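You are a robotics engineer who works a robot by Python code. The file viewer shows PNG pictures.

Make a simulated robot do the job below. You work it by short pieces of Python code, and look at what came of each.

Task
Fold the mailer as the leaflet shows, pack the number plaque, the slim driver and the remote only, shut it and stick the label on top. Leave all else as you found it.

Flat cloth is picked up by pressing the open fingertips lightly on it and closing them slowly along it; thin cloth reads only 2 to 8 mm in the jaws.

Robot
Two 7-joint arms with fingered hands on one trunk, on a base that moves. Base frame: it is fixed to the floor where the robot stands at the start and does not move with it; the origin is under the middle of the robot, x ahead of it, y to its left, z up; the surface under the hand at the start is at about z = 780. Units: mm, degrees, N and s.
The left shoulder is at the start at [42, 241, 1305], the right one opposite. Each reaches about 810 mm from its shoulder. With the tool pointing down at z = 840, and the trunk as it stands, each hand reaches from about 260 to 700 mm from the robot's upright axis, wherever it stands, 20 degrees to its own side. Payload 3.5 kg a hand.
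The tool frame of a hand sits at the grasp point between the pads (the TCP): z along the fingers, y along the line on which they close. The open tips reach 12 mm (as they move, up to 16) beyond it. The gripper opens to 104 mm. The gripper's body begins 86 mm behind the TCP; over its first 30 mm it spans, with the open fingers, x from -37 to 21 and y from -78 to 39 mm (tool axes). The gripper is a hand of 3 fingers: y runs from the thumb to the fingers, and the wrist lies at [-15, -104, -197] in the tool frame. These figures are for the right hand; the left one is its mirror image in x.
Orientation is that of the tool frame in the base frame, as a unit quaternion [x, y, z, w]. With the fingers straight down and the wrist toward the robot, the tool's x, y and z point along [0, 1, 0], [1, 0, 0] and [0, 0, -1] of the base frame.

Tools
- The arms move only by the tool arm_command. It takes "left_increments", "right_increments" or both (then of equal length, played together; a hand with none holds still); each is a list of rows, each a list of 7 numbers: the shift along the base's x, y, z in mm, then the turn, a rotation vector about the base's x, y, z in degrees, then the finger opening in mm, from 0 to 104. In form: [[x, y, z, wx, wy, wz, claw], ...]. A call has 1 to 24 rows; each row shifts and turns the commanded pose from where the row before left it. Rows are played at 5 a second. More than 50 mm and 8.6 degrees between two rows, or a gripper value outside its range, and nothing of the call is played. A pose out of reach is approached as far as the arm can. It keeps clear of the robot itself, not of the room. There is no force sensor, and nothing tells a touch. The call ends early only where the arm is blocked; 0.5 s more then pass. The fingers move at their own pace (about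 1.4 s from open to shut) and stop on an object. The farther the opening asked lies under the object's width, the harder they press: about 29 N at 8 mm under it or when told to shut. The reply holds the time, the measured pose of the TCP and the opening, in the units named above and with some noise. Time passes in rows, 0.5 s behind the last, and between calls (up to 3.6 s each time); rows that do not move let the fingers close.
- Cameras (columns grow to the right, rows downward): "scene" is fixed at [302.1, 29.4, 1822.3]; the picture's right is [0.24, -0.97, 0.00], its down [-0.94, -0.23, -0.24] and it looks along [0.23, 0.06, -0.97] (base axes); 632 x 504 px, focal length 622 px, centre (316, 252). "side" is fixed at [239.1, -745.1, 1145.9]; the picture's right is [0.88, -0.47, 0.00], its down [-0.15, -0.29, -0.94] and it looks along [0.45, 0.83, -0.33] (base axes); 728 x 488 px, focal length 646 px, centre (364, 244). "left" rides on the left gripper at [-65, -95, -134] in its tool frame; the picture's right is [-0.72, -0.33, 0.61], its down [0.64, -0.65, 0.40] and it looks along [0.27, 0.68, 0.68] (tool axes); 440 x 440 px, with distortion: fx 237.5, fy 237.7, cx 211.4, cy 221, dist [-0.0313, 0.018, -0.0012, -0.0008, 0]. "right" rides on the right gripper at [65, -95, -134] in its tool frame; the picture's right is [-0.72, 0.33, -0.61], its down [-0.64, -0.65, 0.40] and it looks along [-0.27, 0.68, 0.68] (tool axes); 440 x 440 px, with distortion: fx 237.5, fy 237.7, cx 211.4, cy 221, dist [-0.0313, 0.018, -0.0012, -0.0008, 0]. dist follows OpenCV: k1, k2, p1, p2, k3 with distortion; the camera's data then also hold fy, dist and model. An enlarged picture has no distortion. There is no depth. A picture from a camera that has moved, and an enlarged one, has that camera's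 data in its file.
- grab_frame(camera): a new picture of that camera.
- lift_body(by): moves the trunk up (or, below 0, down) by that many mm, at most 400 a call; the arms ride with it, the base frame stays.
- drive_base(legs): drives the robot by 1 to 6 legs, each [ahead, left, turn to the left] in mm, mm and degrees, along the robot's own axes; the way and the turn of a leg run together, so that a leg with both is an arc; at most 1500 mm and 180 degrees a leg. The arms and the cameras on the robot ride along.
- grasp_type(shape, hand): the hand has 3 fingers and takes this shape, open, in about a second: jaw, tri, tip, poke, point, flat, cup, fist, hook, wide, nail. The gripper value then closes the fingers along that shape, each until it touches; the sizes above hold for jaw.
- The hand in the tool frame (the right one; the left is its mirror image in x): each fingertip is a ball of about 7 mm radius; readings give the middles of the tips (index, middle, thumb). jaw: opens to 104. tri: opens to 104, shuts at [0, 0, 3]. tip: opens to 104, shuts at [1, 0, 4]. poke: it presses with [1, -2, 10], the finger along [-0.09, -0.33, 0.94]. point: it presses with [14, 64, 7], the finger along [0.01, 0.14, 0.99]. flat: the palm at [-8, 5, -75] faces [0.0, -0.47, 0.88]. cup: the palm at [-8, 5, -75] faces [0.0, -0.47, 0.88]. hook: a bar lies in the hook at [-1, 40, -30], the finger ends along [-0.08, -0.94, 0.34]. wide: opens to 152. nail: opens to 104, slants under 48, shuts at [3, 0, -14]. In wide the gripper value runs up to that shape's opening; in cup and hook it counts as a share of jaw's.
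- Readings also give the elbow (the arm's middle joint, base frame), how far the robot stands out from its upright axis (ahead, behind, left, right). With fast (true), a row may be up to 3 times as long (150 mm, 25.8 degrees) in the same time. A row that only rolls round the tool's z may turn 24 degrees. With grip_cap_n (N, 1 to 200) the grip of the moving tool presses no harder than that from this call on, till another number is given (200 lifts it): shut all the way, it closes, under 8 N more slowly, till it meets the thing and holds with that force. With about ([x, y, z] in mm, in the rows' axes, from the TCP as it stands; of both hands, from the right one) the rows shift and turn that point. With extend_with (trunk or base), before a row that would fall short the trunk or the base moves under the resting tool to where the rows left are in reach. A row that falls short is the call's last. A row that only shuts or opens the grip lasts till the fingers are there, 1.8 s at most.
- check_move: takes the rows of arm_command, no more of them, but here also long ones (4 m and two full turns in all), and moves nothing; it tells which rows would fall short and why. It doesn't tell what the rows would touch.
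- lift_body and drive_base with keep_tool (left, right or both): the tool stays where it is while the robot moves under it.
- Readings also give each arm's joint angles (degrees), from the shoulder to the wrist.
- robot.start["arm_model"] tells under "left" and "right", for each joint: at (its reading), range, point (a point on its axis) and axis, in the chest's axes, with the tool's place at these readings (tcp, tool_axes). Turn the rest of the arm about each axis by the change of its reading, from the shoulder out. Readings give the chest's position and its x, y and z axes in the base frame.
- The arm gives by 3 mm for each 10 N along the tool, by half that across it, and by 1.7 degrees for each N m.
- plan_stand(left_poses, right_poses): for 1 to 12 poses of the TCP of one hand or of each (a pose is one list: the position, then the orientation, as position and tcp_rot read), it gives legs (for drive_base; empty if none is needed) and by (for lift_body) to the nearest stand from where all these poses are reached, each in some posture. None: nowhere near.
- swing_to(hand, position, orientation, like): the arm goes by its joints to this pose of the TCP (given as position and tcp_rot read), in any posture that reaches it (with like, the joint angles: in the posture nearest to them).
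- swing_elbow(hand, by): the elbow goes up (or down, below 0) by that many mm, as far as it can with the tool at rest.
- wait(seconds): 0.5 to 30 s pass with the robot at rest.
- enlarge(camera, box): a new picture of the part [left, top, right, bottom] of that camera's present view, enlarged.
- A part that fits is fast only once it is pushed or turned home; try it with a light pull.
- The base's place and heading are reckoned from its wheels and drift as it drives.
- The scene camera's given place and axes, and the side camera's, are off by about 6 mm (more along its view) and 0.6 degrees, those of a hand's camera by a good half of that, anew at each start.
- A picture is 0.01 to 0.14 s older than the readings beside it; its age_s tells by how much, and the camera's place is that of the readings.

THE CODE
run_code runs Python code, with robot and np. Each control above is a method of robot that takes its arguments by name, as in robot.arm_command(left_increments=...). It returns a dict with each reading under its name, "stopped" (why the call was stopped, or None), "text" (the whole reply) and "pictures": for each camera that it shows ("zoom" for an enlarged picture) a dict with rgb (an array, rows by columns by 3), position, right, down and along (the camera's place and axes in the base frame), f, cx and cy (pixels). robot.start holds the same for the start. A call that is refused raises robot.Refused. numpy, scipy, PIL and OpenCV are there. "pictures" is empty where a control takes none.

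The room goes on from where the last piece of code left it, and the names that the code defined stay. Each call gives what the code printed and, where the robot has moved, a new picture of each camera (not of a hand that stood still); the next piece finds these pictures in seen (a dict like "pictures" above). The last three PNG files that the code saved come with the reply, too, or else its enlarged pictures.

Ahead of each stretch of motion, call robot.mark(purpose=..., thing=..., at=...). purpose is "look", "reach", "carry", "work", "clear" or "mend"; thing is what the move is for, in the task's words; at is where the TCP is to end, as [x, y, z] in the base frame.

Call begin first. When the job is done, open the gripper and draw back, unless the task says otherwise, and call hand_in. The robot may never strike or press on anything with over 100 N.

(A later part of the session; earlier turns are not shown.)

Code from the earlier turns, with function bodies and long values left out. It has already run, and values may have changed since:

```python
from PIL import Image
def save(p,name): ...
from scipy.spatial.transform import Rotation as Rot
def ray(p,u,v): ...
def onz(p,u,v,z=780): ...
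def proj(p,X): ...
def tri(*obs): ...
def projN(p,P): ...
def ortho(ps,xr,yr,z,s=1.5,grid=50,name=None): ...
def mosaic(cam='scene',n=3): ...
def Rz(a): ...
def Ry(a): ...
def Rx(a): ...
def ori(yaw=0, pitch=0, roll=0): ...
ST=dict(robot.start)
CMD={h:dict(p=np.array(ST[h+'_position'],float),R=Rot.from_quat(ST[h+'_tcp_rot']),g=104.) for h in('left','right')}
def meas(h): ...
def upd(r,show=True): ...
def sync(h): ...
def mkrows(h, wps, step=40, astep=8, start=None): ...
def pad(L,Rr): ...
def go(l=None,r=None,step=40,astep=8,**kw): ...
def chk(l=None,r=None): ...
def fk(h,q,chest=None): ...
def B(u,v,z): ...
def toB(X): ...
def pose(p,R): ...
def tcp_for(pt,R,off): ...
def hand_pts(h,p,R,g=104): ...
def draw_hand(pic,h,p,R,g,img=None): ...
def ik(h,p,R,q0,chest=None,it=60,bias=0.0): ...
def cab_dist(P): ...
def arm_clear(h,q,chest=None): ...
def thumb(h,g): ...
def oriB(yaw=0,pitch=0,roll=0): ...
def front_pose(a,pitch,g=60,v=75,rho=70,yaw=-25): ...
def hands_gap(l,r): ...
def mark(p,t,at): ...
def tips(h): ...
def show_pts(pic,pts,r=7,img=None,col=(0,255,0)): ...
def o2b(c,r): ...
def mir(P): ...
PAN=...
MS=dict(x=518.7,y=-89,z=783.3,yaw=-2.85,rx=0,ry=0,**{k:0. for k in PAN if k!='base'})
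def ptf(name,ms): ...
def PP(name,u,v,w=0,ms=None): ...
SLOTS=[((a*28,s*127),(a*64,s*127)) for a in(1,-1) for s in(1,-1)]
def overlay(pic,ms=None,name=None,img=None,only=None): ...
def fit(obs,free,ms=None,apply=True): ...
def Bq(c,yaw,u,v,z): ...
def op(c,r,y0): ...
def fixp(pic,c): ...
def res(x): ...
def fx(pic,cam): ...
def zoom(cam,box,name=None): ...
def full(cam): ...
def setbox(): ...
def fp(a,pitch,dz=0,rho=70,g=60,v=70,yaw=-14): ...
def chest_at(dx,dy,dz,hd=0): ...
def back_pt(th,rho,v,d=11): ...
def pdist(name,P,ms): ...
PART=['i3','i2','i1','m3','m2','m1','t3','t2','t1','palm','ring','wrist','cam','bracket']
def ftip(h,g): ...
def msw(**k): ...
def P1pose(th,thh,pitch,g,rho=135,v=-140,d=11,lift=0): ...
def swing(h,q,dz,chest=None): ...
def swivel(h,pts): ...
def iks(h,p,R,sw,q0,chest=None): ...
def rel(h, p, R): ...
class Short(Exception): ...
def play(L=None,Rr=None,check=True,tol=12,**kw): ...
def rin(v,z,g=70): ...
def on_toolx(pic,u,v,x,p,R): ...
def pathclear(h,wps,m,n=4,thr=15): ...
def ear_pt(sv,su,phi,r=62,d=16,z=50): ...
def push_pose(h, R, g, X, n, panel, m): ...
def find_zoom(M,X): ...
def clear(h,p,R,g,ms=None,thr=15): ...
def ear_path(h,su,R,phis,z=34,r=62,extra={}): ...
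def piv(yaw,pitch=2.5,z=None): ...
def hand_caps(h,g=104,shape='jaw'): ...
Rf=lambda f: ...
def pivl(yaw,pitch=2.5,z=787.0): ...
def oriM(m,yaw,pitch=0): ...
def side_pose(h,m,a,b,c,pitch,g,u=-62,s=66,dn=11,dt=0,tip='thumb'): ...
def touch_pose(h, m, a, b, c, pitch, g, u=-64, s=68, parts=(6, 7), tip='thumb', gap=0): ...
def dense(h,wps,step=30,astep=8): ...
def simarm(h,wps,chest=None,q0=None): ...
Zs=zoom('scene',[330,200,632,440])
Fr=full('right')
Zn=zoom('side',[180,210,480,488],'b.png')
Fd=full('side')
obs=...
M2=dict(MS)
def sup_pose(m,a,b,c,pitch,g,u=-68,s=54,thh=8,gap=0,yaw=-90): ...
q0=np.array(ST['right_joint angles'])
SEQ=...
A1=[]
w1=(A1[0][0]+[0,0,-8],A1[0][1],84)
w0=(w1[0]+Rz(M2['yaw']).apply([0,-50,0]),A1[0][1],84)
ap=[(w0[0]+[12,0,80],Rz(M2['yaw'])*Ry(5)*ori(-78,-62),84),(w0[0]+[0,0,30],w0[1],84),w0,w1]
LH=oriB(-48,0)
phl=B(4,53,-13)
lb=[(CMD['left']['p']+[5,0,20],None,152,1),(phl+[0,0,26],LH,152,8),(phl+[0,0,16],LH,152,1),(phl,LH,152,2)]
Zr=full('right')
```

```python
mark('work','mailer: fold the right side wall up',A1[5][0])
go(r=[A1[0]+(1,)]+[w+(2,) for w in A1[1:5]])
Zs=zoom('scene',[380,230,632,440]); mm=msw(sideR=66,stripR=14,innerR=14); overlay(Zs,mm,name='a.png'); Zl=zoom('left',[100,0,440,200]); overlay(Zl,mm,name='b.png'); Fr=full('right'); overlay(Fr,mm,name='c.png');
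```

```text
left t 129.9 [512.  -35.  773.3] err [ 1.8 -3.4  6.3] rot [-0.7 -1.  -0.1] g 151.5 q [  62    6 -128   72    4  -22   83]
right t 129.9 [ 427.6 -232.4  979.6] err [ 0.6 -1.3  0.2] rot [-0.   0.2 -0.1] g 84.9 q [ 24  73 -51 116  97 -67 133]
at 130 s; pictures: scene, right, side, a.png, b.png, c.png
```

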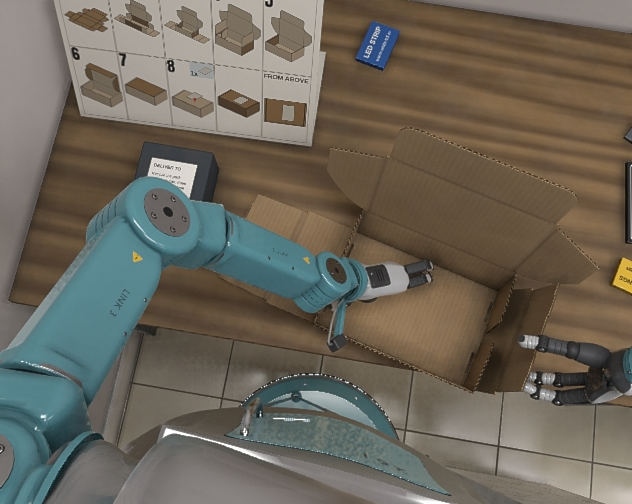

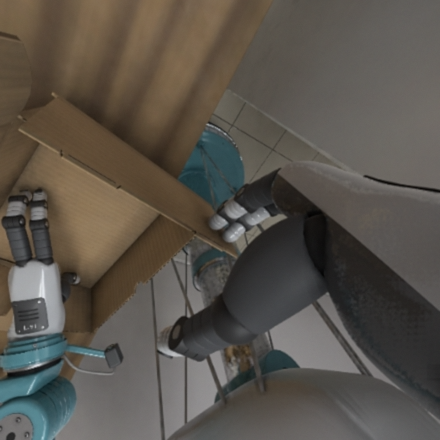

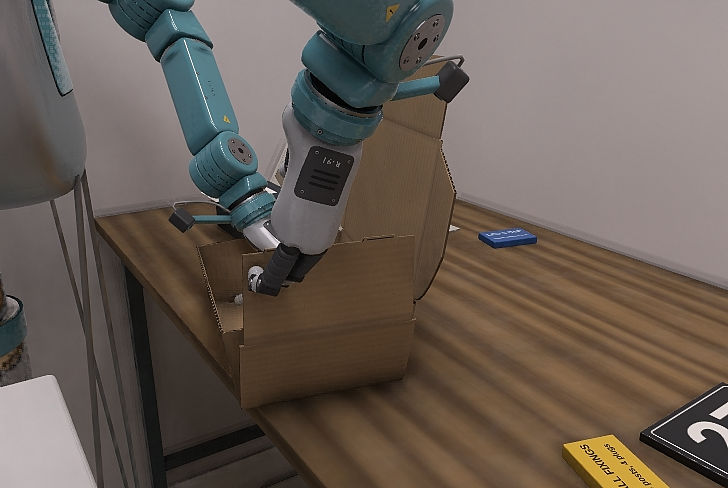

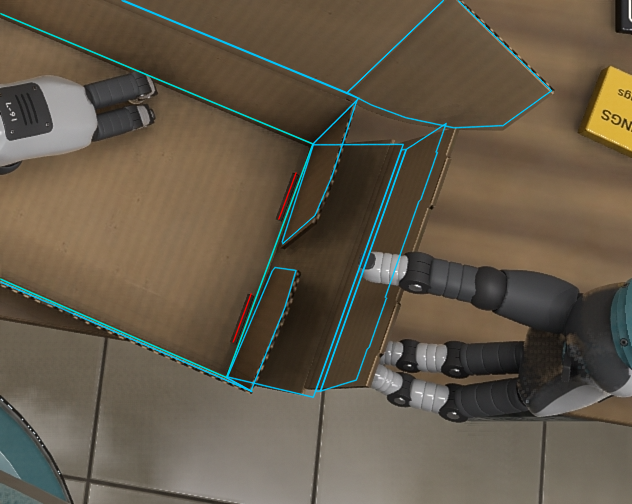

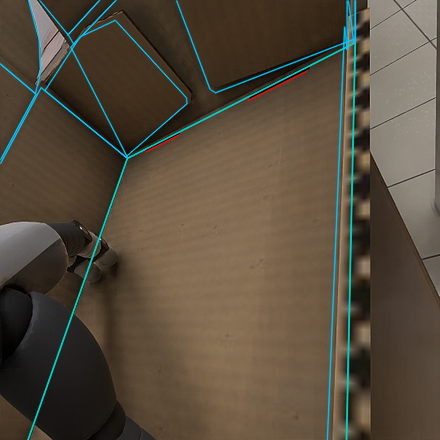

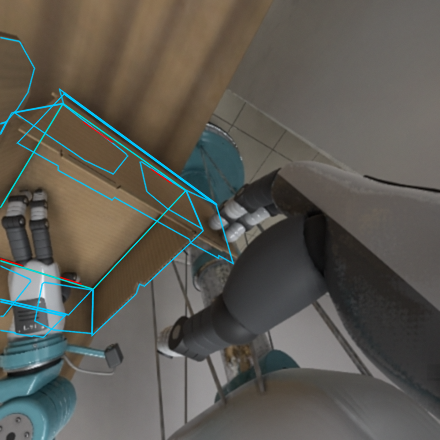

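```python
W=[]
for a,b,pt,thh,u in((84,6,-63,-22,-61),(91,12,-62,-22,-58),(92,25,-61,-22,-57)):
    w,mm,dn=sup_pose(M2,a,b,b,pt,84,u=u,s=64,thh=thh); W.append(w+(2,))
go(r=W)
Zs=zoom('scene',[380,230,632,440]); overlay(Zs,mm,name='a.png'); Zn=zoom('side',[190,200,460,440]); overlay(Zn,mm,name='b.png'); Fl=full('left'); overlay(Fl,mm,name='c.png');
```

```text
left t 131.6 [512.1 -35.  773.2] err [ 1.9 -3.4  6.2] rot [-0.6 -0.9 -0.1] g 151.5 q [  61    6 -128   72    4  -22   83]
right t 131.6 [ 450.2 -141.8  970.6] err [-0.1 -3.7  0.5] rot [-0.4  0.2  0. ] g 83.8 q [ 34  54 -58 114  85 -76 151]
at 132 s; pictures: scene, right, side, a.png, b.png, c.png
```

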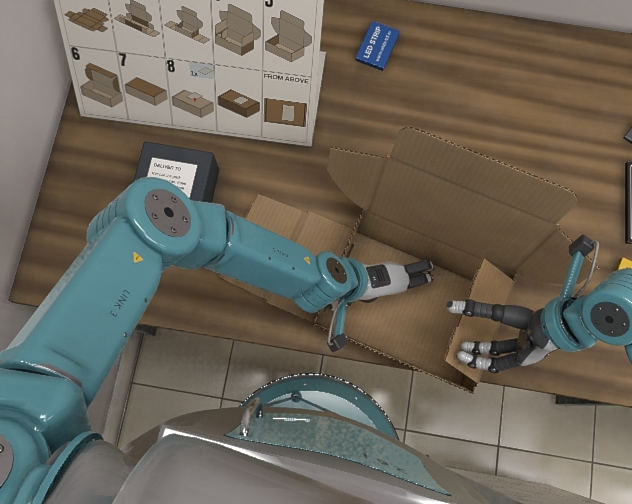

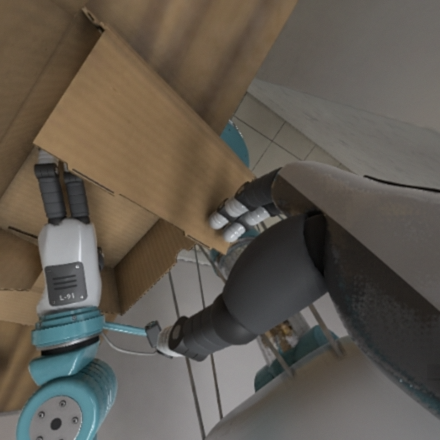

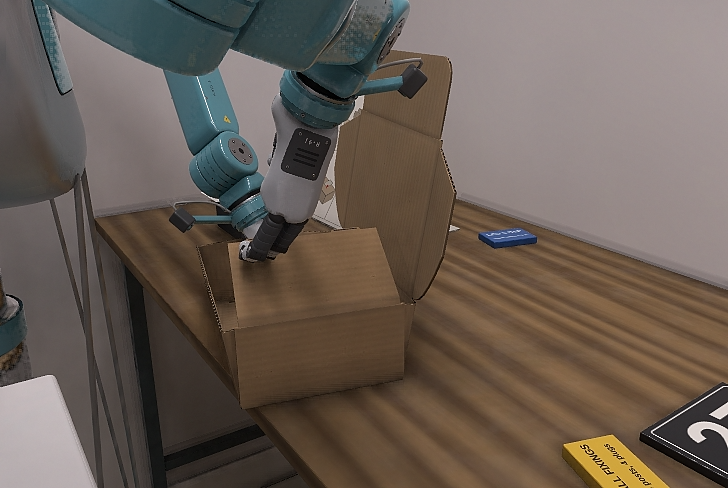

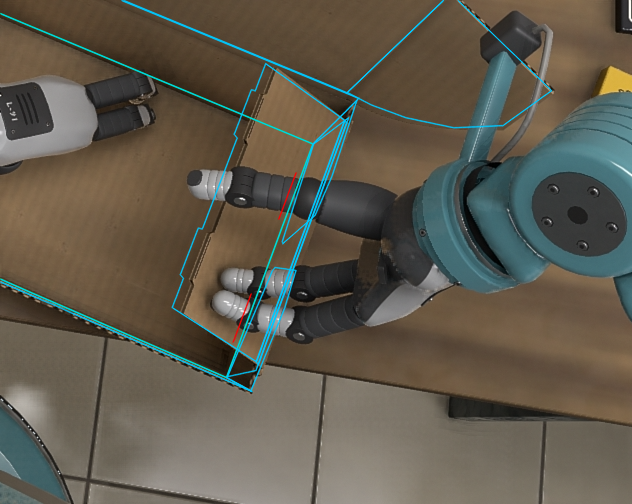

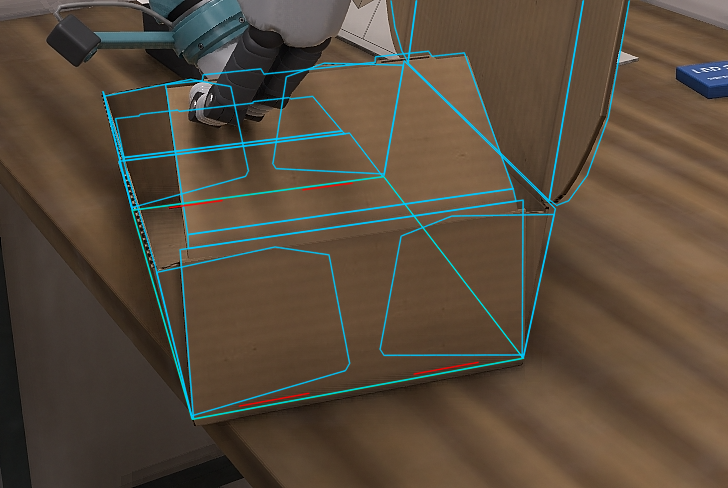

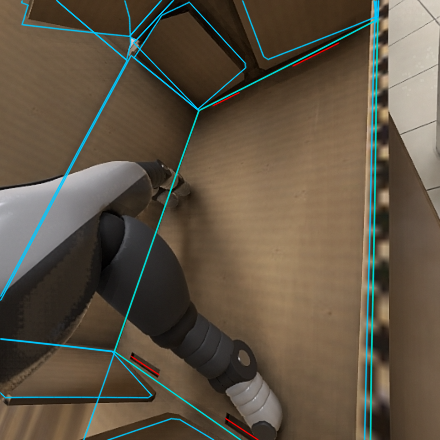

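```python
import inspect
print(PAN); print(SLOTS)
sc=full('scene'); sd=full('side'); rt=full('right'); lf=full('left')
m=msw(sideR=90,stripR=22,innerR=22)
z1=zoom('scene',[250,280,560,504]); z2=zoom('side',[200,120,620,400])
save(z1,'a.png'); save(z2,'b.png')
Image.fromarray(np.hstack([rt['rgb'],lf['rgb']]).astype(np.uint8)).resize((1760,880),Image.LANCZOS).save('c.png')
```

```text
{'base': (None, None, None, [(-88, -131), (-88, 131), (88, 131), (88, -131)]), 'front': ('base', (-88, 0), (0, 1, 0), [(-88, -131), (-174.7, -131), (-174.7, -10), (-164.7, 0), (-174.7, 10), (-174.7, 131), (-88, 131)]), 'back': ('base', (88, 0), (0, -1, 0), [(88, -131), (174.5, -131), (174.5, 131), (88, 131)]), 'lid': ('back', (175, 0), (0, -1, 0), [(175.5, -122.5), (344, -122.5), (344, 122.5), (175.5, 122.5)]), 'tuck': ('lid', (344, 0), (0, -1, 0), [(344, -117.5), (400, -117.5), (415, -111), (423.3, -95.5), (423.3, 95.5), (415, 111), (400, 117.5), (344, 117.5)]), 'earFL': ('front', (0, 131), (1, 0, 0), [(-90, 131), (-90, 210), (-93.5, 212.7), (-156.4, 212.5), (-168.2, 187.5), (-171.3, 131)]), 'earBL': ('back', (0, 131), (1, 0, 0), [(90, 131), (90, 210), (93.5, 212.7), (156.4, 212.5), (168.2, 187.5), (171.3, 131)]), 'flapL': ('lid', (0, 122.5), (1, 0, 0), [(176, 122.5), (179.6, 139), (190.7, 160), (213.4, 184), (248, 201), (309, 200.7), (337, 122.5)]), 'sideL': ('base', (0, 131), (1, 0, 0), [(-87.4, 131), (-87.4, 222), (87.4, 222), (87.4, 131)]), 'stripL': ('sideL', (0, 222), (1, 0, 0), [(-83.5, 222), (-83, 228.5), (83, 228.5), (83.5, 222)]), 'innerL': ('stripL', (0, 228.5), (1, 0, 0), [(-83, 228.5), (-80.6, 314.5), (-62, 314.5), (-61, 318), (-31, 318), (-30, 314.5), (30, 314.5), (31, 318), (61, 318), (62, 314.5), (80.6, 314.5), (83, 228.5)]), 'earFR': ('front', (0, -131), (-1, 0, 0), [(-90,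 -131), (-90, -210), (-93.5, -212.7), (-156.4, -212.5), (-168.2, -187.5), (-171.3, -131)]), 'earBR': ('back', (0, -131), (-1, 0, 0), [(90, -131), (90, -210), (93.5, -212.7), (156.4, -212.5), (168.2, -187.5), (171.3, -131)]), 'flapR': ('lid', (0, -122.5), (-1, 0, 0), [(176, -122.5), (179.6, -139), (190.7, -160), (213.4, -184), (248, -201), (309, -200.7), (337, -122.5)]), 'sideR': ('base', (0, -131), (-1, 0, 0), [(-87.4, -131), (-87.4, -222), (87.4, -222), (87.4, -131)]), 'stripR': ('sideR', (0, -222), (-1, 0, 0), [(-83.5, -222), (-83, -228.5), (83, -228.5), (83.5, -222)]), 'innerR': ('stripR', (0, -228.5), (-1, 0, 0), [(-83, -228.5), (-80.6, -314.5), (-62, -314.5), (-61, -318), (-31, -318), (-30, -314.5), (30, -314.5), (31, -318), (61, -318), (62, -314.5), (80.6, -314.5), (83, -228.5)])}
[((28, 127), (64, 127)), ((28, -127), (64, -127)), ((-28, 127), (-64, 127)), ((-28, -127), (-64, -127))]
at 132 s; pictures: a.png, b.png, c.png
```

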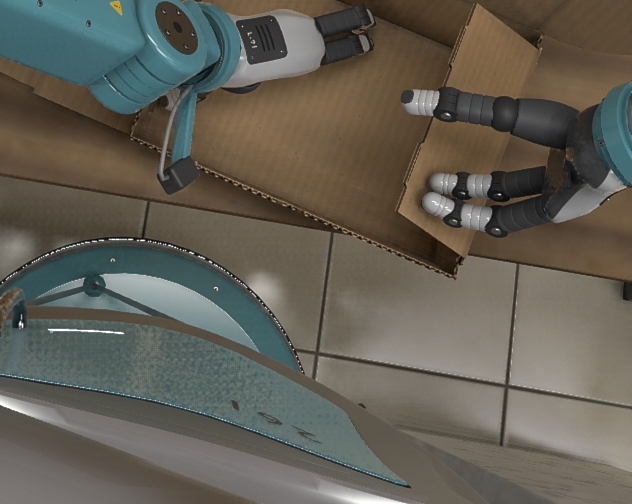

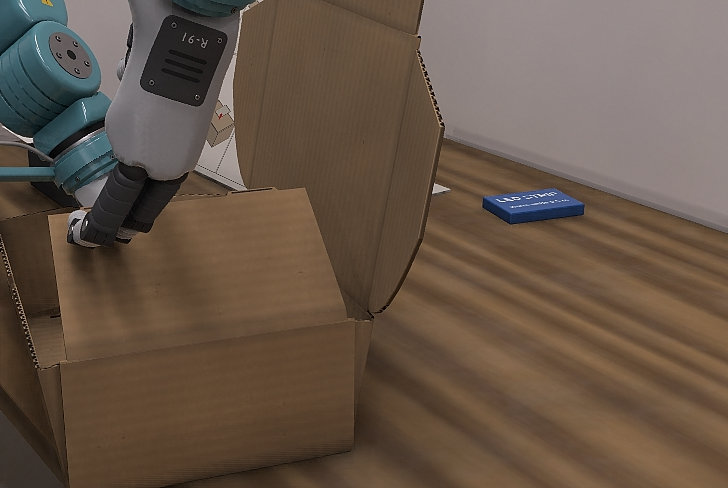

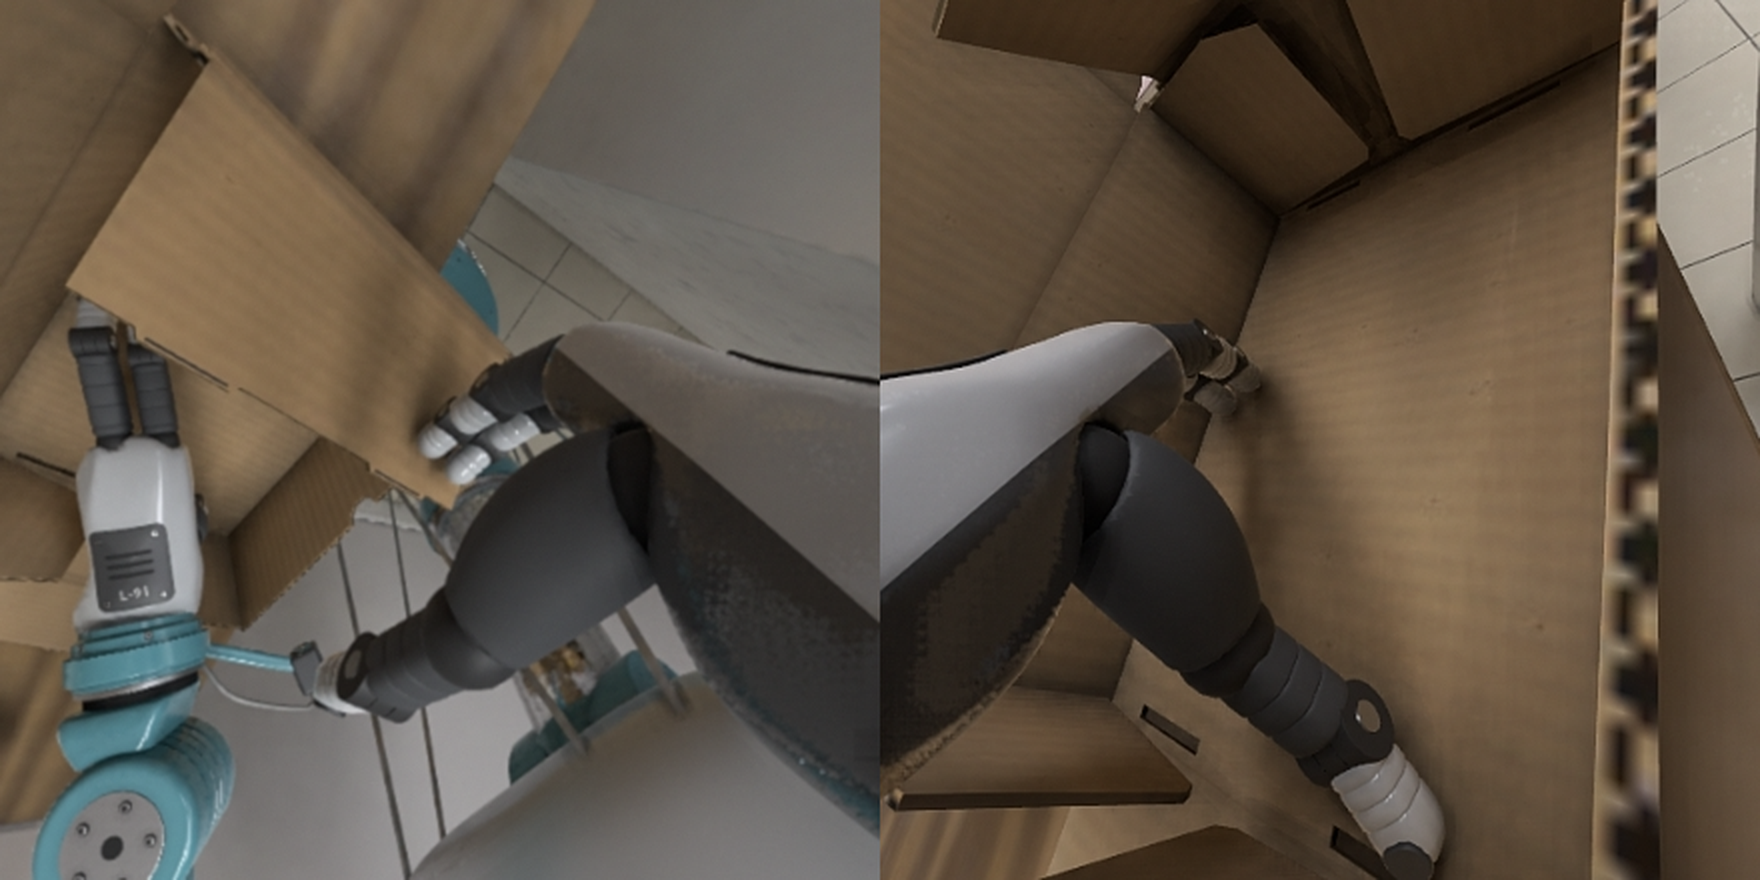

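```python
z3=zoom('side',[220,290,280,350]); z4=zoom('side',[370,280,430,330])
z5=zoom('scene',[440,370,500,430]); z6=zoom('scene',[470,270,540,320])
Image.fromarray(np.hstack([z3['rgb'][:488,:600],z4['rgb'][:488,:600]]).astype(np.uint8)).save('a.png') if z3['rgb'].shape[0]==z4['rgb'].shape[0] else (save(z3,'a.png'),save(z4,'b.png'))
print(z3['rgb'].shape,z4['rgb'].shape,z5['rgb'].shape,z6['rgb'].shape)
for nm,a,b in [('tipF',(398,211),(49,215)),('tipB',(476,3),(304,188)),('topF',(466,258),(61,364)),('topB',(540,37),(355,320))]:
    X=tri((z1,*a),(z2,*b)); 
    X=X[0] if isinstance(X,tuple) else X
    print(nm,np.round(X,1),np.round(toB(X),1))
```

```text
(488, 728, 3) (488, 728, 3) (504, 632, 3) (504, 632, 3)
tipF [ 407.7 -134.   933.3] [-80.7 -64.6 153.3]
tipB [ 566.4 -159.1  933. ] [ 80.  -63.8 153. ]
topF [ 391.8 -200.6  869.8] [ -85.7 -132.9   89.8]
topB [ 568.7 -224.3  868.2] [  92.7 -127.8   88.2]
at 132 s; pictures: a.png
```

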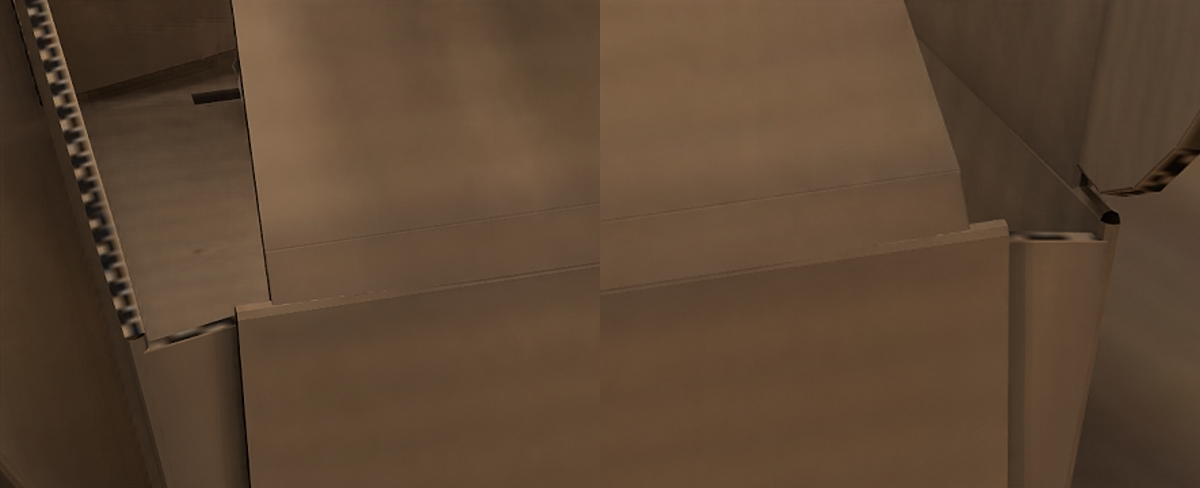

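```python
for S,sv in (('L',1),('R',-1)):
    ax=(sv,0,0)
    PAN['side'+S]=('base',(0,131*sv),ax,[(-87.4,131*sv),(-87.4,218*sv),(87.4,218*sv),(87.4,131*sv)])
    PAN['strip'+S]=('side'+S,(0,218*sv),ax,[(-83.5,218*sv),(-83,227*sv),(83,227*sv),(83.5,218*sv)])
    PAN['inner'+S]=('strip'+S,(0,227*sv),ax,[(u,v*sv) for u,v in [(-83,227),(-80.6,312),(-62,312),(-61,315.5),(-31,315.5),(-30,312),(30,312),(31,315.5),(61,315.5),(62,312),(80.6,312),(83,227)]])
MS.update(sideR=90,stripR=35,innerR=10)
obs=[(z1,(398,211),('innerR',-80.6,-312)),(z2,(49,215),('innerR',-80.6,-312,-3)),(z1,(476,3),('innerR',80.6,-312)),(z2,(304,188),('innerR',80.6,-312,-3)),
(z3,(236,316),('sideR',-87.4,-218,-3)),(z4,(408,228),('sideR',87.4,-218,-3)),(z3,(265,250),('innerR',-83,-227,-3)),(z4,(358,170),('innerR',83,-227,-3))]
fit(obs,['sideR','stripR','innerR'])
overlay(z1,MS,'a.png'); overlay(z2,MS,'b.png')
print(ST.keys())
```

```text
{'sideR': 89.4, 'stripR': 82.5, 'innerR': -37.7} res mm [1.2 0.8 0.3 2.  1.6 1.5 0.9 1.6]
dict_keys(['stopped', 'text', 't', 'left_position', 'left_tcp_rot', 'left_gripper_width', 'left_shape', 'left_fingertips', 'left_joint angles', 'left_elbow', 'right_position', 'right_tcp_rot', 'right_gripper_width', 'right_shape', 'right_fingertips', 'right_joint angles', 'right_elbow', 'trunk travel left (down, up)', 'robot x, y, heading', 'stands out', 'chest position', 'chest axes', 'pictures', 'arm_model', "left joints allow a turn about the tool's z of", "right joints allow a turn about the tool's z of", 'left hand out of reach, approached as far as the arm can'])
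at 132 s; pictures: a.png, b.png
```

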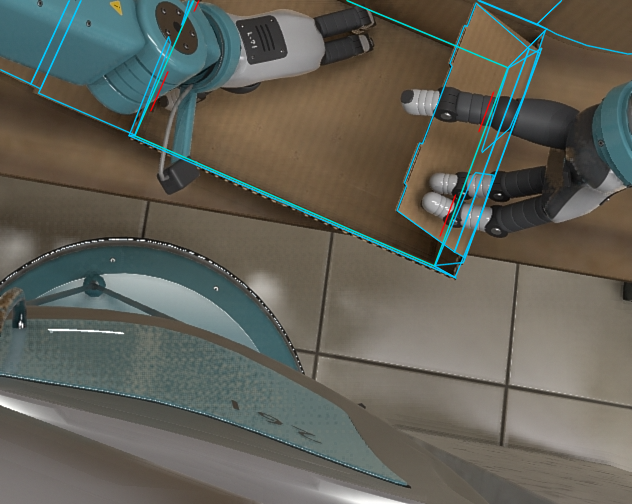

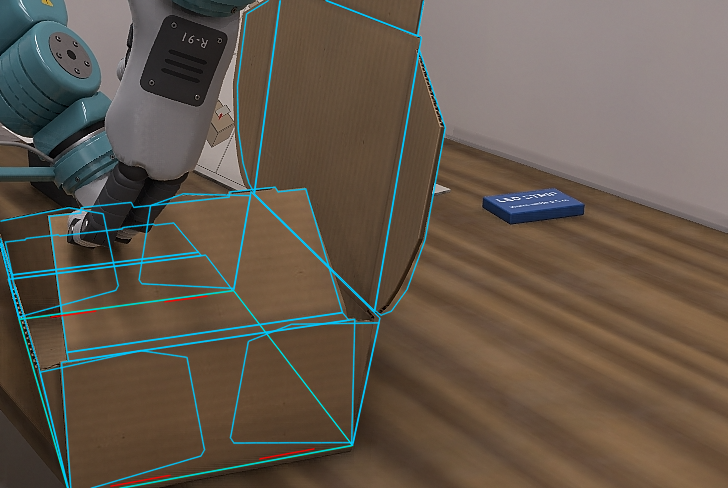

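```python
MS.update(sideR=89.5,stripR=38,innerR=10)
def bc(tot):
    b=min(90,tot-10) if tot>20 else tot*.6
    return b,tot-b
def cpose(h,m,a,tot,R,g,u,s,gap=0):
    S=h[0].upper(); sv=1 if h=='left' else -1; nm='inner'+S
    b,c=bc(tot); mm=dict(m); mm.update({'side'+S:a,'strip'+S:b,nm:c})
    for dn in np.arange(6,70,.5):
        p=PP(nm,u,sv*(227+s),-dn,mm)-R.apply(ftip(h,g)); H=hand_pts(h,p,R,g); H=H[H[:,4]<6]
        d,sg=pdist(nm,H[:,:3],mm); Rp,tp=ptf(nm,mm); L=Rp.inv().apply(H[:,:3]-tp)
        if (d-H[:,3]).min()>gap and not np.any((sg>0)&(np.abs(L[:,1])<312)&(np.abs(L[:,1])>227)&(np.abs(L[:,0])<81)&(d<20)): break
    return (p,R,g),mm,dn
pm,Rm=meas('right')[:2]
ft=pm+Rm.apply(ftip('right',84)); Rp,tp=ptf('innerR',MS); print('ftip in panel',Rp.inv().apply(ft-tp), 'cmd',Rp.inv().apply(CMD['right']['p']+CMD['right']['R'].apply(ftip('right',84))-tp))
print(tips('right'))
print(clear('right',pm,Rm,84))
Rs=CMD['right']['R']; Re=oriB(90,-12)
rv=(Re*Rs.inv()).as_rotvec(); print(np.degrees(np.linalg.norm(rv)),rv/np.linalg.norm(rv),Rs.inv().apply(rv/np.linalg.norm(rv)))
print(ST["right joints allow a turn about the tool's z of"], robot.start['arm_model']['right'])
```

```text
ftip in panel [ -56.6 -292.2  -12.1] cmd [ -57.  -294.6   -8.9]
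[array([ 435.6, -161. ,  927.2]), array([ 419.9, -157.6,  933. ]), array([ 469.2, -117.4, 1009.9])]
innerR/i3-_1 innerR/m3-4 innerR/i2-12
170.92320200547016 [-0.1  0.4 -0.9] [0.2 0.6 0.8]
[90.0, -360.0] {'at': [-4.27, 14.98, -6.35, 132.84, 6.03, -86.46, 14.73], 'range': [[-66.0, 170.0], [-23.0, 147.0], [-147.0, 147.0], [2.0, 144.0], [-164.0, 164.0], [-115.0, 115.0], [-172.0, 172.0]], 'point': [[20.0, -173.5, 0.0], [20.0, -240.5, 0.0], [13.5, -263.9, -87.2], [26.7, -315.4, -293.5], [113.5, -296.1, -264.1], [260.0, -248.0, -154.3], [295.8, -248.0, -196.2]], 'axis': [[0.0, -1.0, 0.0], [-0.9972, 0.0, 0.0744], [-0.0719, -0.2585, -0.9633], [0.1294, -0.9601, 0.248], [0.774, 0.2541, 0.5799], [0.1938, -0.967, 0.1651], [0.6494, 0.0003, -0.7604]], 'slides': [False, False, False, False, False, False, False], 'tcp': [376.3, -232.9, -344.8], 'tool_axes': [[-0.0004, 1.0, 0.0], [0.9981, 0.0004, 0.061], [0.061, 0.0, -0.9981]]}
at 132 s; pictures: none, as the robot has not moved
```

```python
ax=rv/np.linalg.norm(rv); ang=np.linalg.norm(rv)-2*np.pi
M2=dict(MS); LH=(meas('left')[0],meas('left')[1],152)
W=[]
for t,tot,u,g in [(0,62,-57,84),(0.04,75,-56,84),(.15,85,-55,84),(.3,88,-54,84),(.45,88,-53,84),(.6,88,-52,84),(.75,88,-51,84),(.88,88,-50,90),(1,88,-50,96)]:
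    R=Rot.from_rotvec(ax*ang*t)*Rs
    w,mm,dn=cpose('right',M2,90,tot,R,g,u,65); W.append(w)
    print(t,tot,np.round(toB(w[0])),dn,'thumb',np.round(toB(w[0]+R.apply(thumb('right',g)))),hands_gap(LH,w),clear('right',*w,mm,20))
simarm('right',W)
chk(r=W)
```

```text
0 62 [-38. -52. 179.] 13.5 thumb [-22. -26. 218.] (104, 10, 6) innerR/i3-0 innerR/m3-6 innerR/i2-10 innerR/m2-15
0.04 75 [-42. -42. 166.] 13.5 thumb [-31. -15. 206.] (89, 10, 6) innerR/i3-0 innerR/i2-6 innerR/m3-6 innerR/m2-12
0.15 85 [-54. -37. 155.] 12.0 thumb [-58. -12. 197.] (86, 10, 6) innerR/i3-0 innerR/i2-2 innerR/m3-4 innerR/m2-6 innerR/i1-16
0.3 88 [-70. -44. 149.] 10.5 thumb [-92. -28. 191.] (85, 9, 0) innerR/m3-0 innerR/i3-1 innerR/m2-2 innerR/i2-3 innerR/m1-17 innerR/i1-17
0.45 88 [-81. -58. 147.] 12.0 thumb [-115.  -58.  183.] (80, 9, 1) innerR/m3-0 innerR/i3-3 innerR/m2-5 innerR/i2-8
0.6 88 [-84. -74. 140.] 12.5 thumb [-120.  -94.  169.] (75, 9, 2) innerR/m3-0 innerR/i3-4 innerR/m2-8 innerR/i2-12
0.75 88 [-78. -90. 132.] 12.5 thumb [-106. -126.  152.] (76, 9, 2) innerR/m3-0 innerR/i3-4 innerR/m2-11 innerR/i2-15
0.88 88 [ -67. -103.  125.] 11.5 thumb [ -83. -151.  139.] (79, 9, 4) innerR/m3-0 innerR/i3-2 innerR/m2-13 innerR/i2-15
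1 88 [ -53. -111.  120.] 10.5 thumb [ -53. -165.  129.] (80, 9, 4) innerR/m3-0 innerR/i3-0 innerR/i2-14 innerR/m2-14
right [ 451.9 -128.6  958.6] res 0.0 [ 33  52 -59 113  83 -75 151] elbow [ 301.2 -462.7 1178.5] cab 187
right [ 449.9 -117.8  945.7] res 0.0 [ 34  49 -61 110  81 -75 144] elbow [ 307.6 -452.2 1169.7] cab 181
right [ 438.2 -111.2  934.5] res 0.0 [ 35  47 -64 109  77 -75 126] elbow [ 315.9 -443.2 1165.3] cab 179
right [ 421.3 -115.   929.1] res 0.0 [ 38  47 -68 110  72 -75 102] elbow [ 322.7 -441.2 1168.1] cab 180
right [ 408.2 -126.9  926.6] res 0.3 [ 40  48 -71 114  67 -74  79] elbow [ 325.8 -445.1 1175.2] cab 186
right [ 402.7 -143.2  920.2] res 0.3 [ 41  50 -75 117  61 -70  56] elbow [ 325.1 -452.3 1183.5] cab 193
right [ 406.3 -159.9  911.9] res 0.0 [ 43  52 -79 119  57 -63  31] elbow [ 321.5 -461.7 1193.2] cab 200
right [ 415.1 -174.2  905.1] res 0.0 [ 44  55 -83 120  56 -56   7] elbow [ 316.6 -471.6 1203.8] cab 204
right [ 428.1 -184.   899.8] res 0.0 [ 46  58 -86 120  57 -49 -17] elbow [ 313.5 -479.4 1214.2] cab 203
every row is in reach
right fingertips at the last pose, as now bent (base frame): [[430.0, -138.0, 885.0], [447.0, -141.0, 885.0], [421.0, -234.0, 907.0]]
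at 132 s; pictures: scene, side
```

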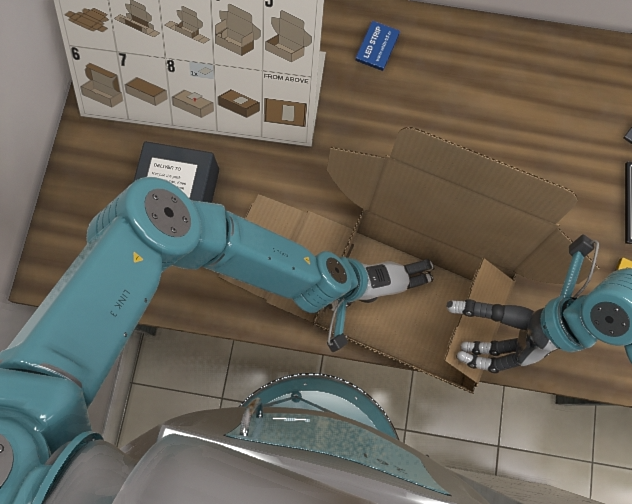

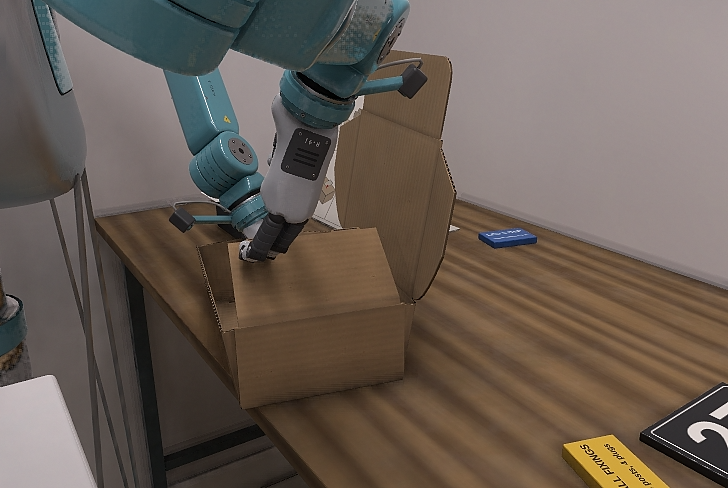

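```python
W=[]
for t,tot,u,g in [(0.01,60,-57,84),(0.06,70,-56,84),(.15,77,-55,84),(.3,79,-54,84),(.45,80,-53,84),(.6,80,-52,84),(.75,80,-51,84),(.88,81,-50,90),(1,82,-50,96)]:
    R=Rot.from_rotvec(ax*ang*t)*Rs
    w,mm,dn=cpose('right',M2,90.5,tot,R,g,u,65,gap=-1.5); W.append(w+((2,) if t<.1 else ()))
    print(t,tot,np.round(toB(w[0])),dn,clear('right',*w,mm,40)[:120])
mark('work','mailer: right inner wall',W[-1][0])
r=go(r=W[:5])
z1=zoom('scene',[330,220,600,440],'a.png'); z2=zoom('side',[170,170,500,420],'b.png')
```

```text
0.01 60 [-39. -52. 179.] 12.0 innerR/i3-_1 innerR/m3-5 innerR/i2-9 innerR/m2-14 tuck/cam+30 innerR/i1-31 innerR/m1-38
0.06 70 [-44. -43. 170.] 12.0 innerR/i3-_1 innerR/m3-5 innerR/i2-6 innerR/m2-11 innerR/i1-25 innerR/m1-32 tuck/cam+33
0.15 77 [-54. -39. 163.] 11.0 innerR/i3-_1 innerR/i2-3 innerR/m3-3 innerR/m2-7 innerR/i1-19 innerR/m1-25 stripR/m1-35
0.3 79 [-70. -46. 159.] 9.5 innerR/i3-_1 innerR/m3-0 innerR/i2-2 innerR/m2-4 innerR/i1-19 innerR/m1-21 stripR/m1-36
0.45 80 [-81. -59. 153.] 9.0 innerR/m3-_1 innerR/i3-_1 innerR/m2-3 innerR/i2-4 innerR/m1-22 innerR/i1-23
0.6 80 [-84. -76. 147.] 10.0 innerR/m3-_1 innerR/i3-1 innerR/m2-6 innerR/i2-8 innerR/m1-26 innerR/i1-29
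0.75 80 [-78. -92. 139.] 10.0 innerR/m3-_1 innerR/i3-1 innerR/m2-8 innerR/i2-10 innerR/m1-31 innerR/i1-34
0.88 81 [ -67. -104.  132.] 10.0 innerR/m3-_1 innerR/i3-0 innerR/m2-11 innerR/i2-12 innerR/m1-36 innerR/i1-38
1 82 [ -53. -111.  125.] 9.0 innerR/m3-_1 innerR/i3-_1 innerR/i2-12 innerR/m2-12 front/i3+39 innerR/i1-39 innerR/m1-39
left t 135.0 [512.3 -35.2 773.3] err [ 2.1 -3.6  6.3] rot [-0.8 -1.1  0.1] g 151.6 q [  61    6 -128   72    4  -22   83]
right t 135.0 [ 407.3 -131.6  932.7] err [-0.7 -3.2 -0.4] rot [-0.3 -0.4 -0.1] g 83.7 q [ 39  48 -70 115  66 -75  79]
at 135 s; pictures: scene, right, side, a.png, b.png
```

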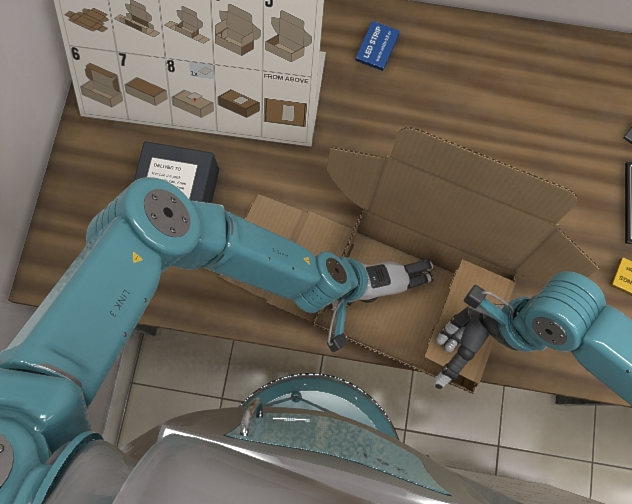

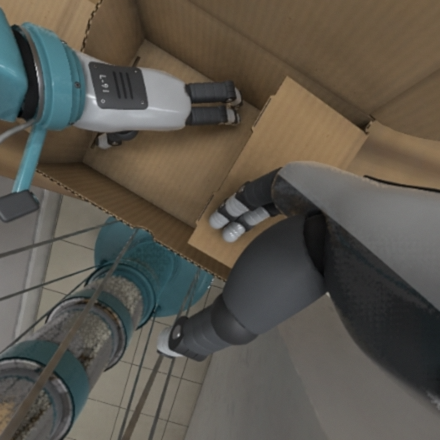

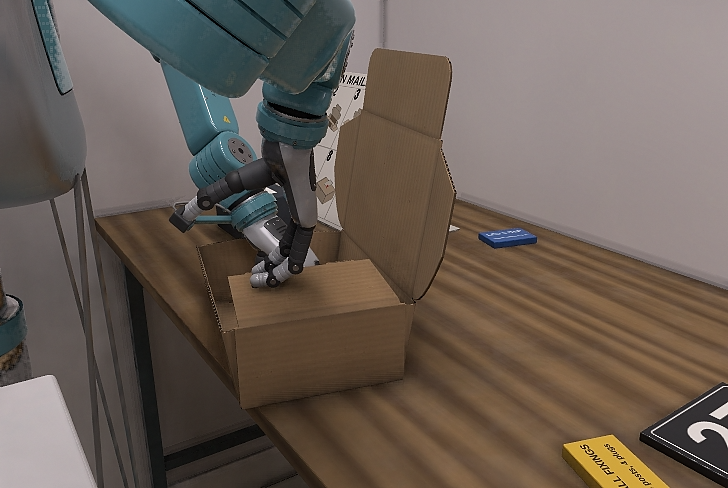

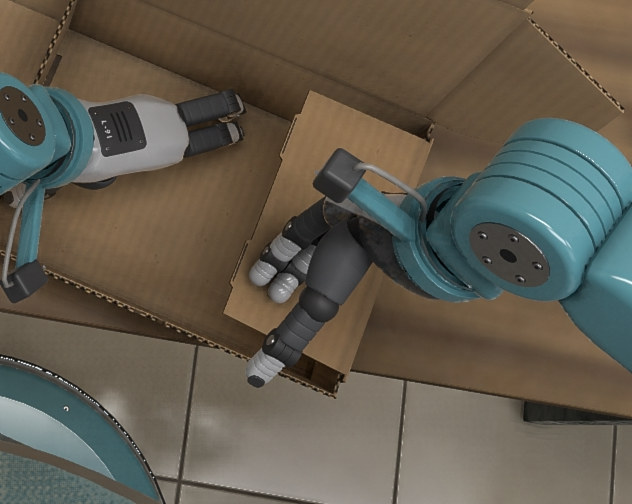

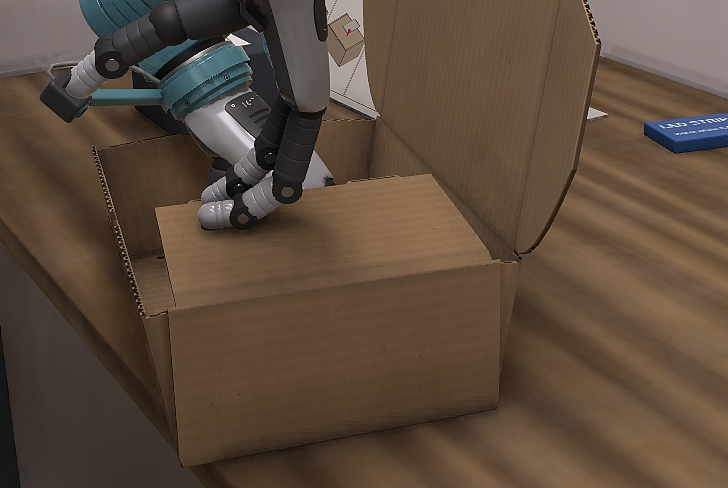

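```python
def stageB(h,m,th,s,zt,u=-45,vt=142.5,H=(128,87),dg=0):
    sv=1 if h=='left' else -1; t=np.radians(th)
    fv=H[0]-s*np.cos(t)-9*np.sin(t); fz=H[1]-s*np.sin(t)+9*np.cos(t)   # |v|, z of fingertip centre
    pitch=np.degrees(np.arctan2(fz-zt,vt-fv)); dist=np.hypot(fz-zt,vt-fv); g=dist-15
    R=oriM(m,-90*sv,pitch); F=PP('base',u,sv*fv,fz-3.3,m)
    p=F-R.apply(ftip(h,g)); return (p,R,max(g+dg,0)),pitch
def slab(h,w,m):
    Hh=hand_pts(h,*w); R,t=ptf('base',m); L=R.inv().apply(Hh[:,:3]-t); v=np.abs(L[:,1]); z=L[:,2]+3.3
    d=np.hypot(np.maximum(0,np.abs(v-131.5)-3),np.maximum(0,z-90))-Hh[:,3]
    return {PART[int(k)]:round(d[Hh[:,4]==k].min()) for k in np.unique(Hh[:,4]) if d[Hh[:,4]==k].min()<12}
TB=[(0,68,74),(15,67,71),(30,64,66),(45,61,60),(60,57,53),(75,53,48),(90,50,44)]
WB=[]
for th,s,zt in TB:
    w,pt=stageB('right',M2,th,s,zt); WB.append(w); print(th,np.round(toB(w[0])),round(pt),round(w[2]),slab('right',w,M2),hands_gap(LH,w))
print(ftip('right',50),thumb('right',50))
r=go(r=W[5:])
print(tips('right'),[np.round(toB(x)) for x in tips('right')])
simarm('right',WB)
z1=zoom('scene',[330,220,600,440],'a.png'); z2=zoom('side',[170,170,500,420],'b.png')
```

```text
0 [ -48. -102.   89.] 15 70 {'t3': -1, 't2': 3} (84, 9, 4)
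15 [ -48. -102.   78.] 5 67 {'t3': -2, 't2': -2} (80, 2, 4)
30 [ -47. -105.   68.] -2 59 {'t3': -4, 't2': -6} (79, 9, 5)
45 [ -48. -109.   58.] -9 50 {'t3': -6, 't2': -8, 't1': 11} (80, 2, 5)
60 [ -47. -116.   51.] -12 37 {'t3': -6, 't2': -8, 't1': 5} (84, 2, 5)
75 [ -48. -123.   46.] -15 23 {'t3': -6, 't2': -8, 't1': 1} (90, 2, 5)
90 [ -47. -129.   44.] -17 10 {'i3': 2, 'm3': 2, 't3': -5, 't2': -7, 't1': -1} (96, 2, 5)
[-2.5 32.   3.5] [  0.  -32.5   2. ]
left t 138.5 [512.4 -35.4 773.1] err [ 2.2 -3.8  6.1] rot [-0.8 -1.1  0. ] g 151.1 q [  61    6 -128   72    4  -22   83]
right t 138.5 [ 429.1 -188.3  905.9] err [ 1.1 -3.5  0.6] rot [ 0.2 -0.2 -0.3] g 95.3 q [ 45  58 -83 121  58 -50 -18]
[array([ 431.9, -135.8,  890.4]), array([ 448.8, -135.8,  891.6]), array([ 420.2, -243.3,  915.8])] [array([-57., -62., 110.]), array([-40., -60., 112.]), array([ -51., -170.,  136.])]
right [ 434.5 -176.   868.5] res 0.3 [ 30  61 -77 103 116 -25 -85] elbow [ 267.6 -490.2 1197.6] cab 140
right [ 434.5 -175.8  858.2] res 0.2 [ 42  59 -90 106  87 -23 -52] elbow [ 297.9 -484.1 1208. ] cab 150
right [ 434.  -178.9  847.9] res 0.0 [ 44  56 -91 107  68 -29 -33] elbow [ 309.2 -474.9 1202. ] cab 165
right [ 433.3 -183.7  838.5] res 0.1 [ 44  54 -91 107  59 -36 -24] elbow [ 316.5 -465.9 1194.4] cab 167
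right [ 432.2 -190.   830.9] res 0.0 [ 44  52 -91 106  56 -39 -22] elbow [ 319.6 -461.2 1190.3] cab 166
right [ 431.1 -196.7  826.3] res 0.0 [ 44  51 -92 106  54 -42 -20] elbow [ 321.8 -458.3 1188.2] cab 166
right [ 430.1 -203.2  823.7] res 0.1 [ 44  51 -92 106  54 -43 -19] elbow [ 322.  -458.1 1188.1] cab 166
at 138 s; pictures: scene, right, side, a.png, b.png
```

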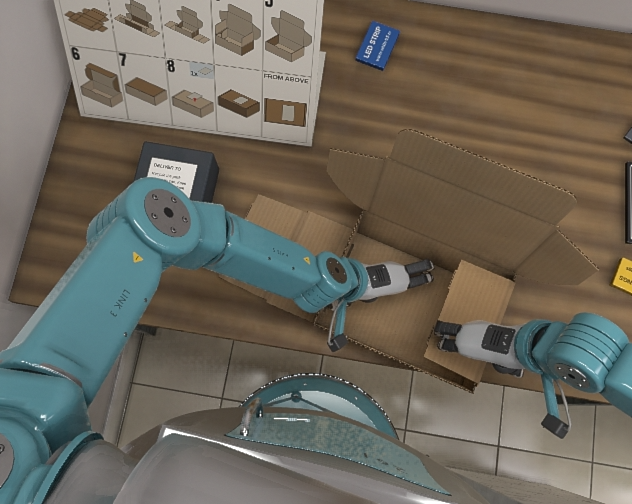

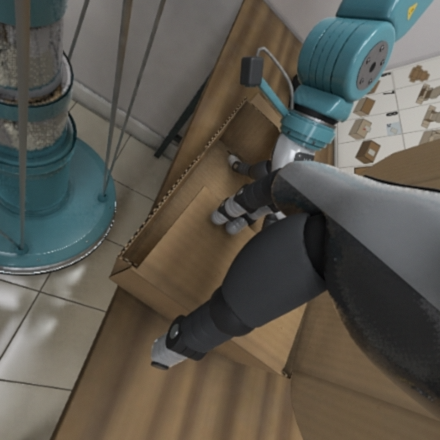

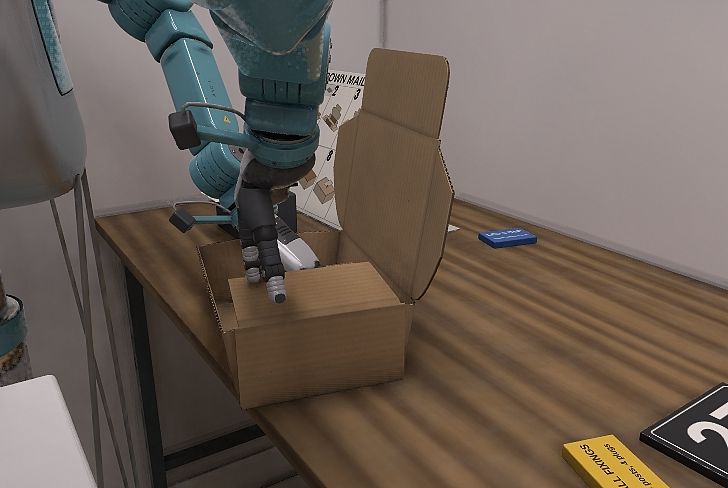

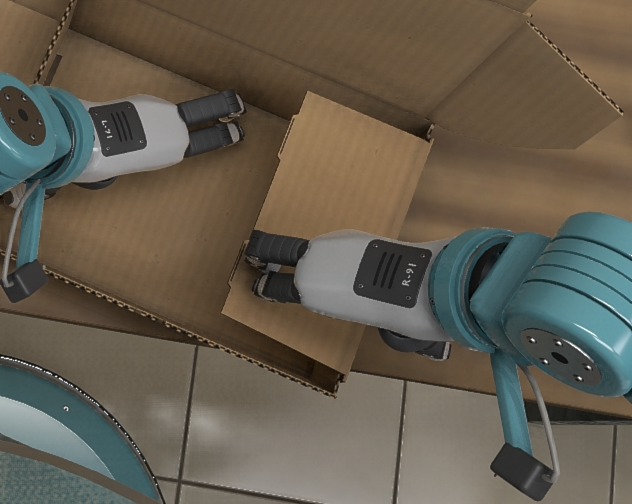

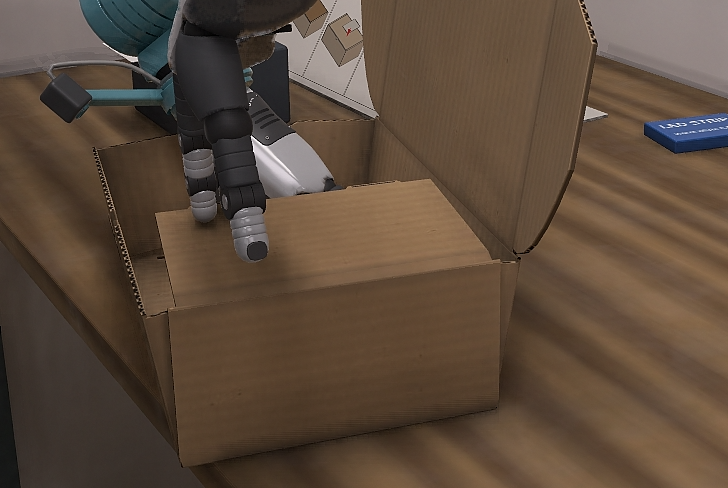

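```python
for g in (104,70,40,10):
    print(g,[(np.round(a),np.round(b),r) for a,b,r in hand_caps('right',g)[6:9]])
```

```text
104 [(array([  0., -59.,   2.]), array([  0., -52., -20.]), 8), (array([  0., -52., -20.]), array([  0., -45., -53.]), 10), (array([  0., -45., -53.]), array([   0.,  -32., -100.]), 15)]
70 [(array([  0., -42.,   2.]), array([  0., -39., -20.]), 8), (array([  0., -39., -20.]), array([  0., -39., -53.]), 10), (array([  0., -39., -53.]), array([   0.,  -32., -100.]), 15)]
40 [(array([  0., -27.,   2.]), array([  0., -27., -20.]), 8), (array([  0., -27., -20.]), array([  0., -33., -53.]), 10), (array([  0., -33., -53.]), array([   0.,  -32., -100.]), 15)]
10 [(array([  0., -12.,   2.]), array([  0., -15., -20.]), 8), (array([  0., -15., -20.]), array([  0., -28., -53.]), 10), (array([  0., -28., -53.]), array([   0.,  -32., -100.]), 15)]
at 138 s; pictures: none, as the robot has not moved
```

```python
TB=[(-4,68,92,165),(6,68,77,152),(18,66,70,146),(32,64,63,147),(46,61,56,147),(60,57,49,147),(74,53,45,146.5),(84,51,43,146),(90,50,42,145)]
WB=[]
for th,s,zt,vt in TB:
    w,pt=stageB('right',M2,th,s,zt,u=-47,vt=vt); WB.append(w+(2,)); print(th,np.round(toB(w[0])),round(pt),round(w[2]),slab('right',w,M2))
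mark('work','mailer: right inner wall',WB[-1][0])
r=go(r=WB[:5])
print([np.round(toB(x)) for x in tips('right')])
z1=zoom('scene',[330,220,600,440],'a.png'); z2=zoom('side',[170,170,500,420],'b.png'); z3=zoom('left',[90,0,440,260],'c.png')
```

```text
-4 [ -49. -113.  100.] 5 90 {}
6 [ -49. -106.   86.] 7 78 {'t3': 8, 't2': 9}
18 [ -49. -104.   76.] 4 69 {'t3': 1, 't2': -1}
32 [ -49. -107.   65.] -2 63 {'t3': 0, 't2': -2}
46 [ -50. -112.   56.] -6 53 {'t3': 0, 't2': -2, 't1': 9}
60 [ -49. -118.   49.] -7 41 {'t3': 0, 't2': -2, 't1': 4}
74 [ -50. -125.   45.] -9 27 {'t3': 1, 't2': -1, 't1': 3}
84 [ -50. -129.   43.] -10 18 {'i3': 7, 'm3': 7, 't3': 0, 't2': -2, 't1': 2}
90 [ -49. -131.   43.] -11 11 {'i3': 2, 'm3': 2, 't3': 0, 't2': -2, 't1': 2}
left t 141.2 [512.4 -35.2 773.3] err [ 2.2 -3.6  6.3] rot [-0.8 -1.1  0. ] g 151.1 q [  62    6 -128   72    4  -22   83]
right t 141.2 [ 431.9 -188.2  836.7] err [ 1.1 -2.1  0.6] rot [ 0.4 -0.  -0.4] g 51.8 q [ 40  56 -88 106  65 -32 -32]
[array([-54., -81.,  49.]), array([-37., -80.,  49.]), array([ -48., -146.,   56.])]
at 141 s; pictures: scene, right, side, a.png, b.png, c.png
```

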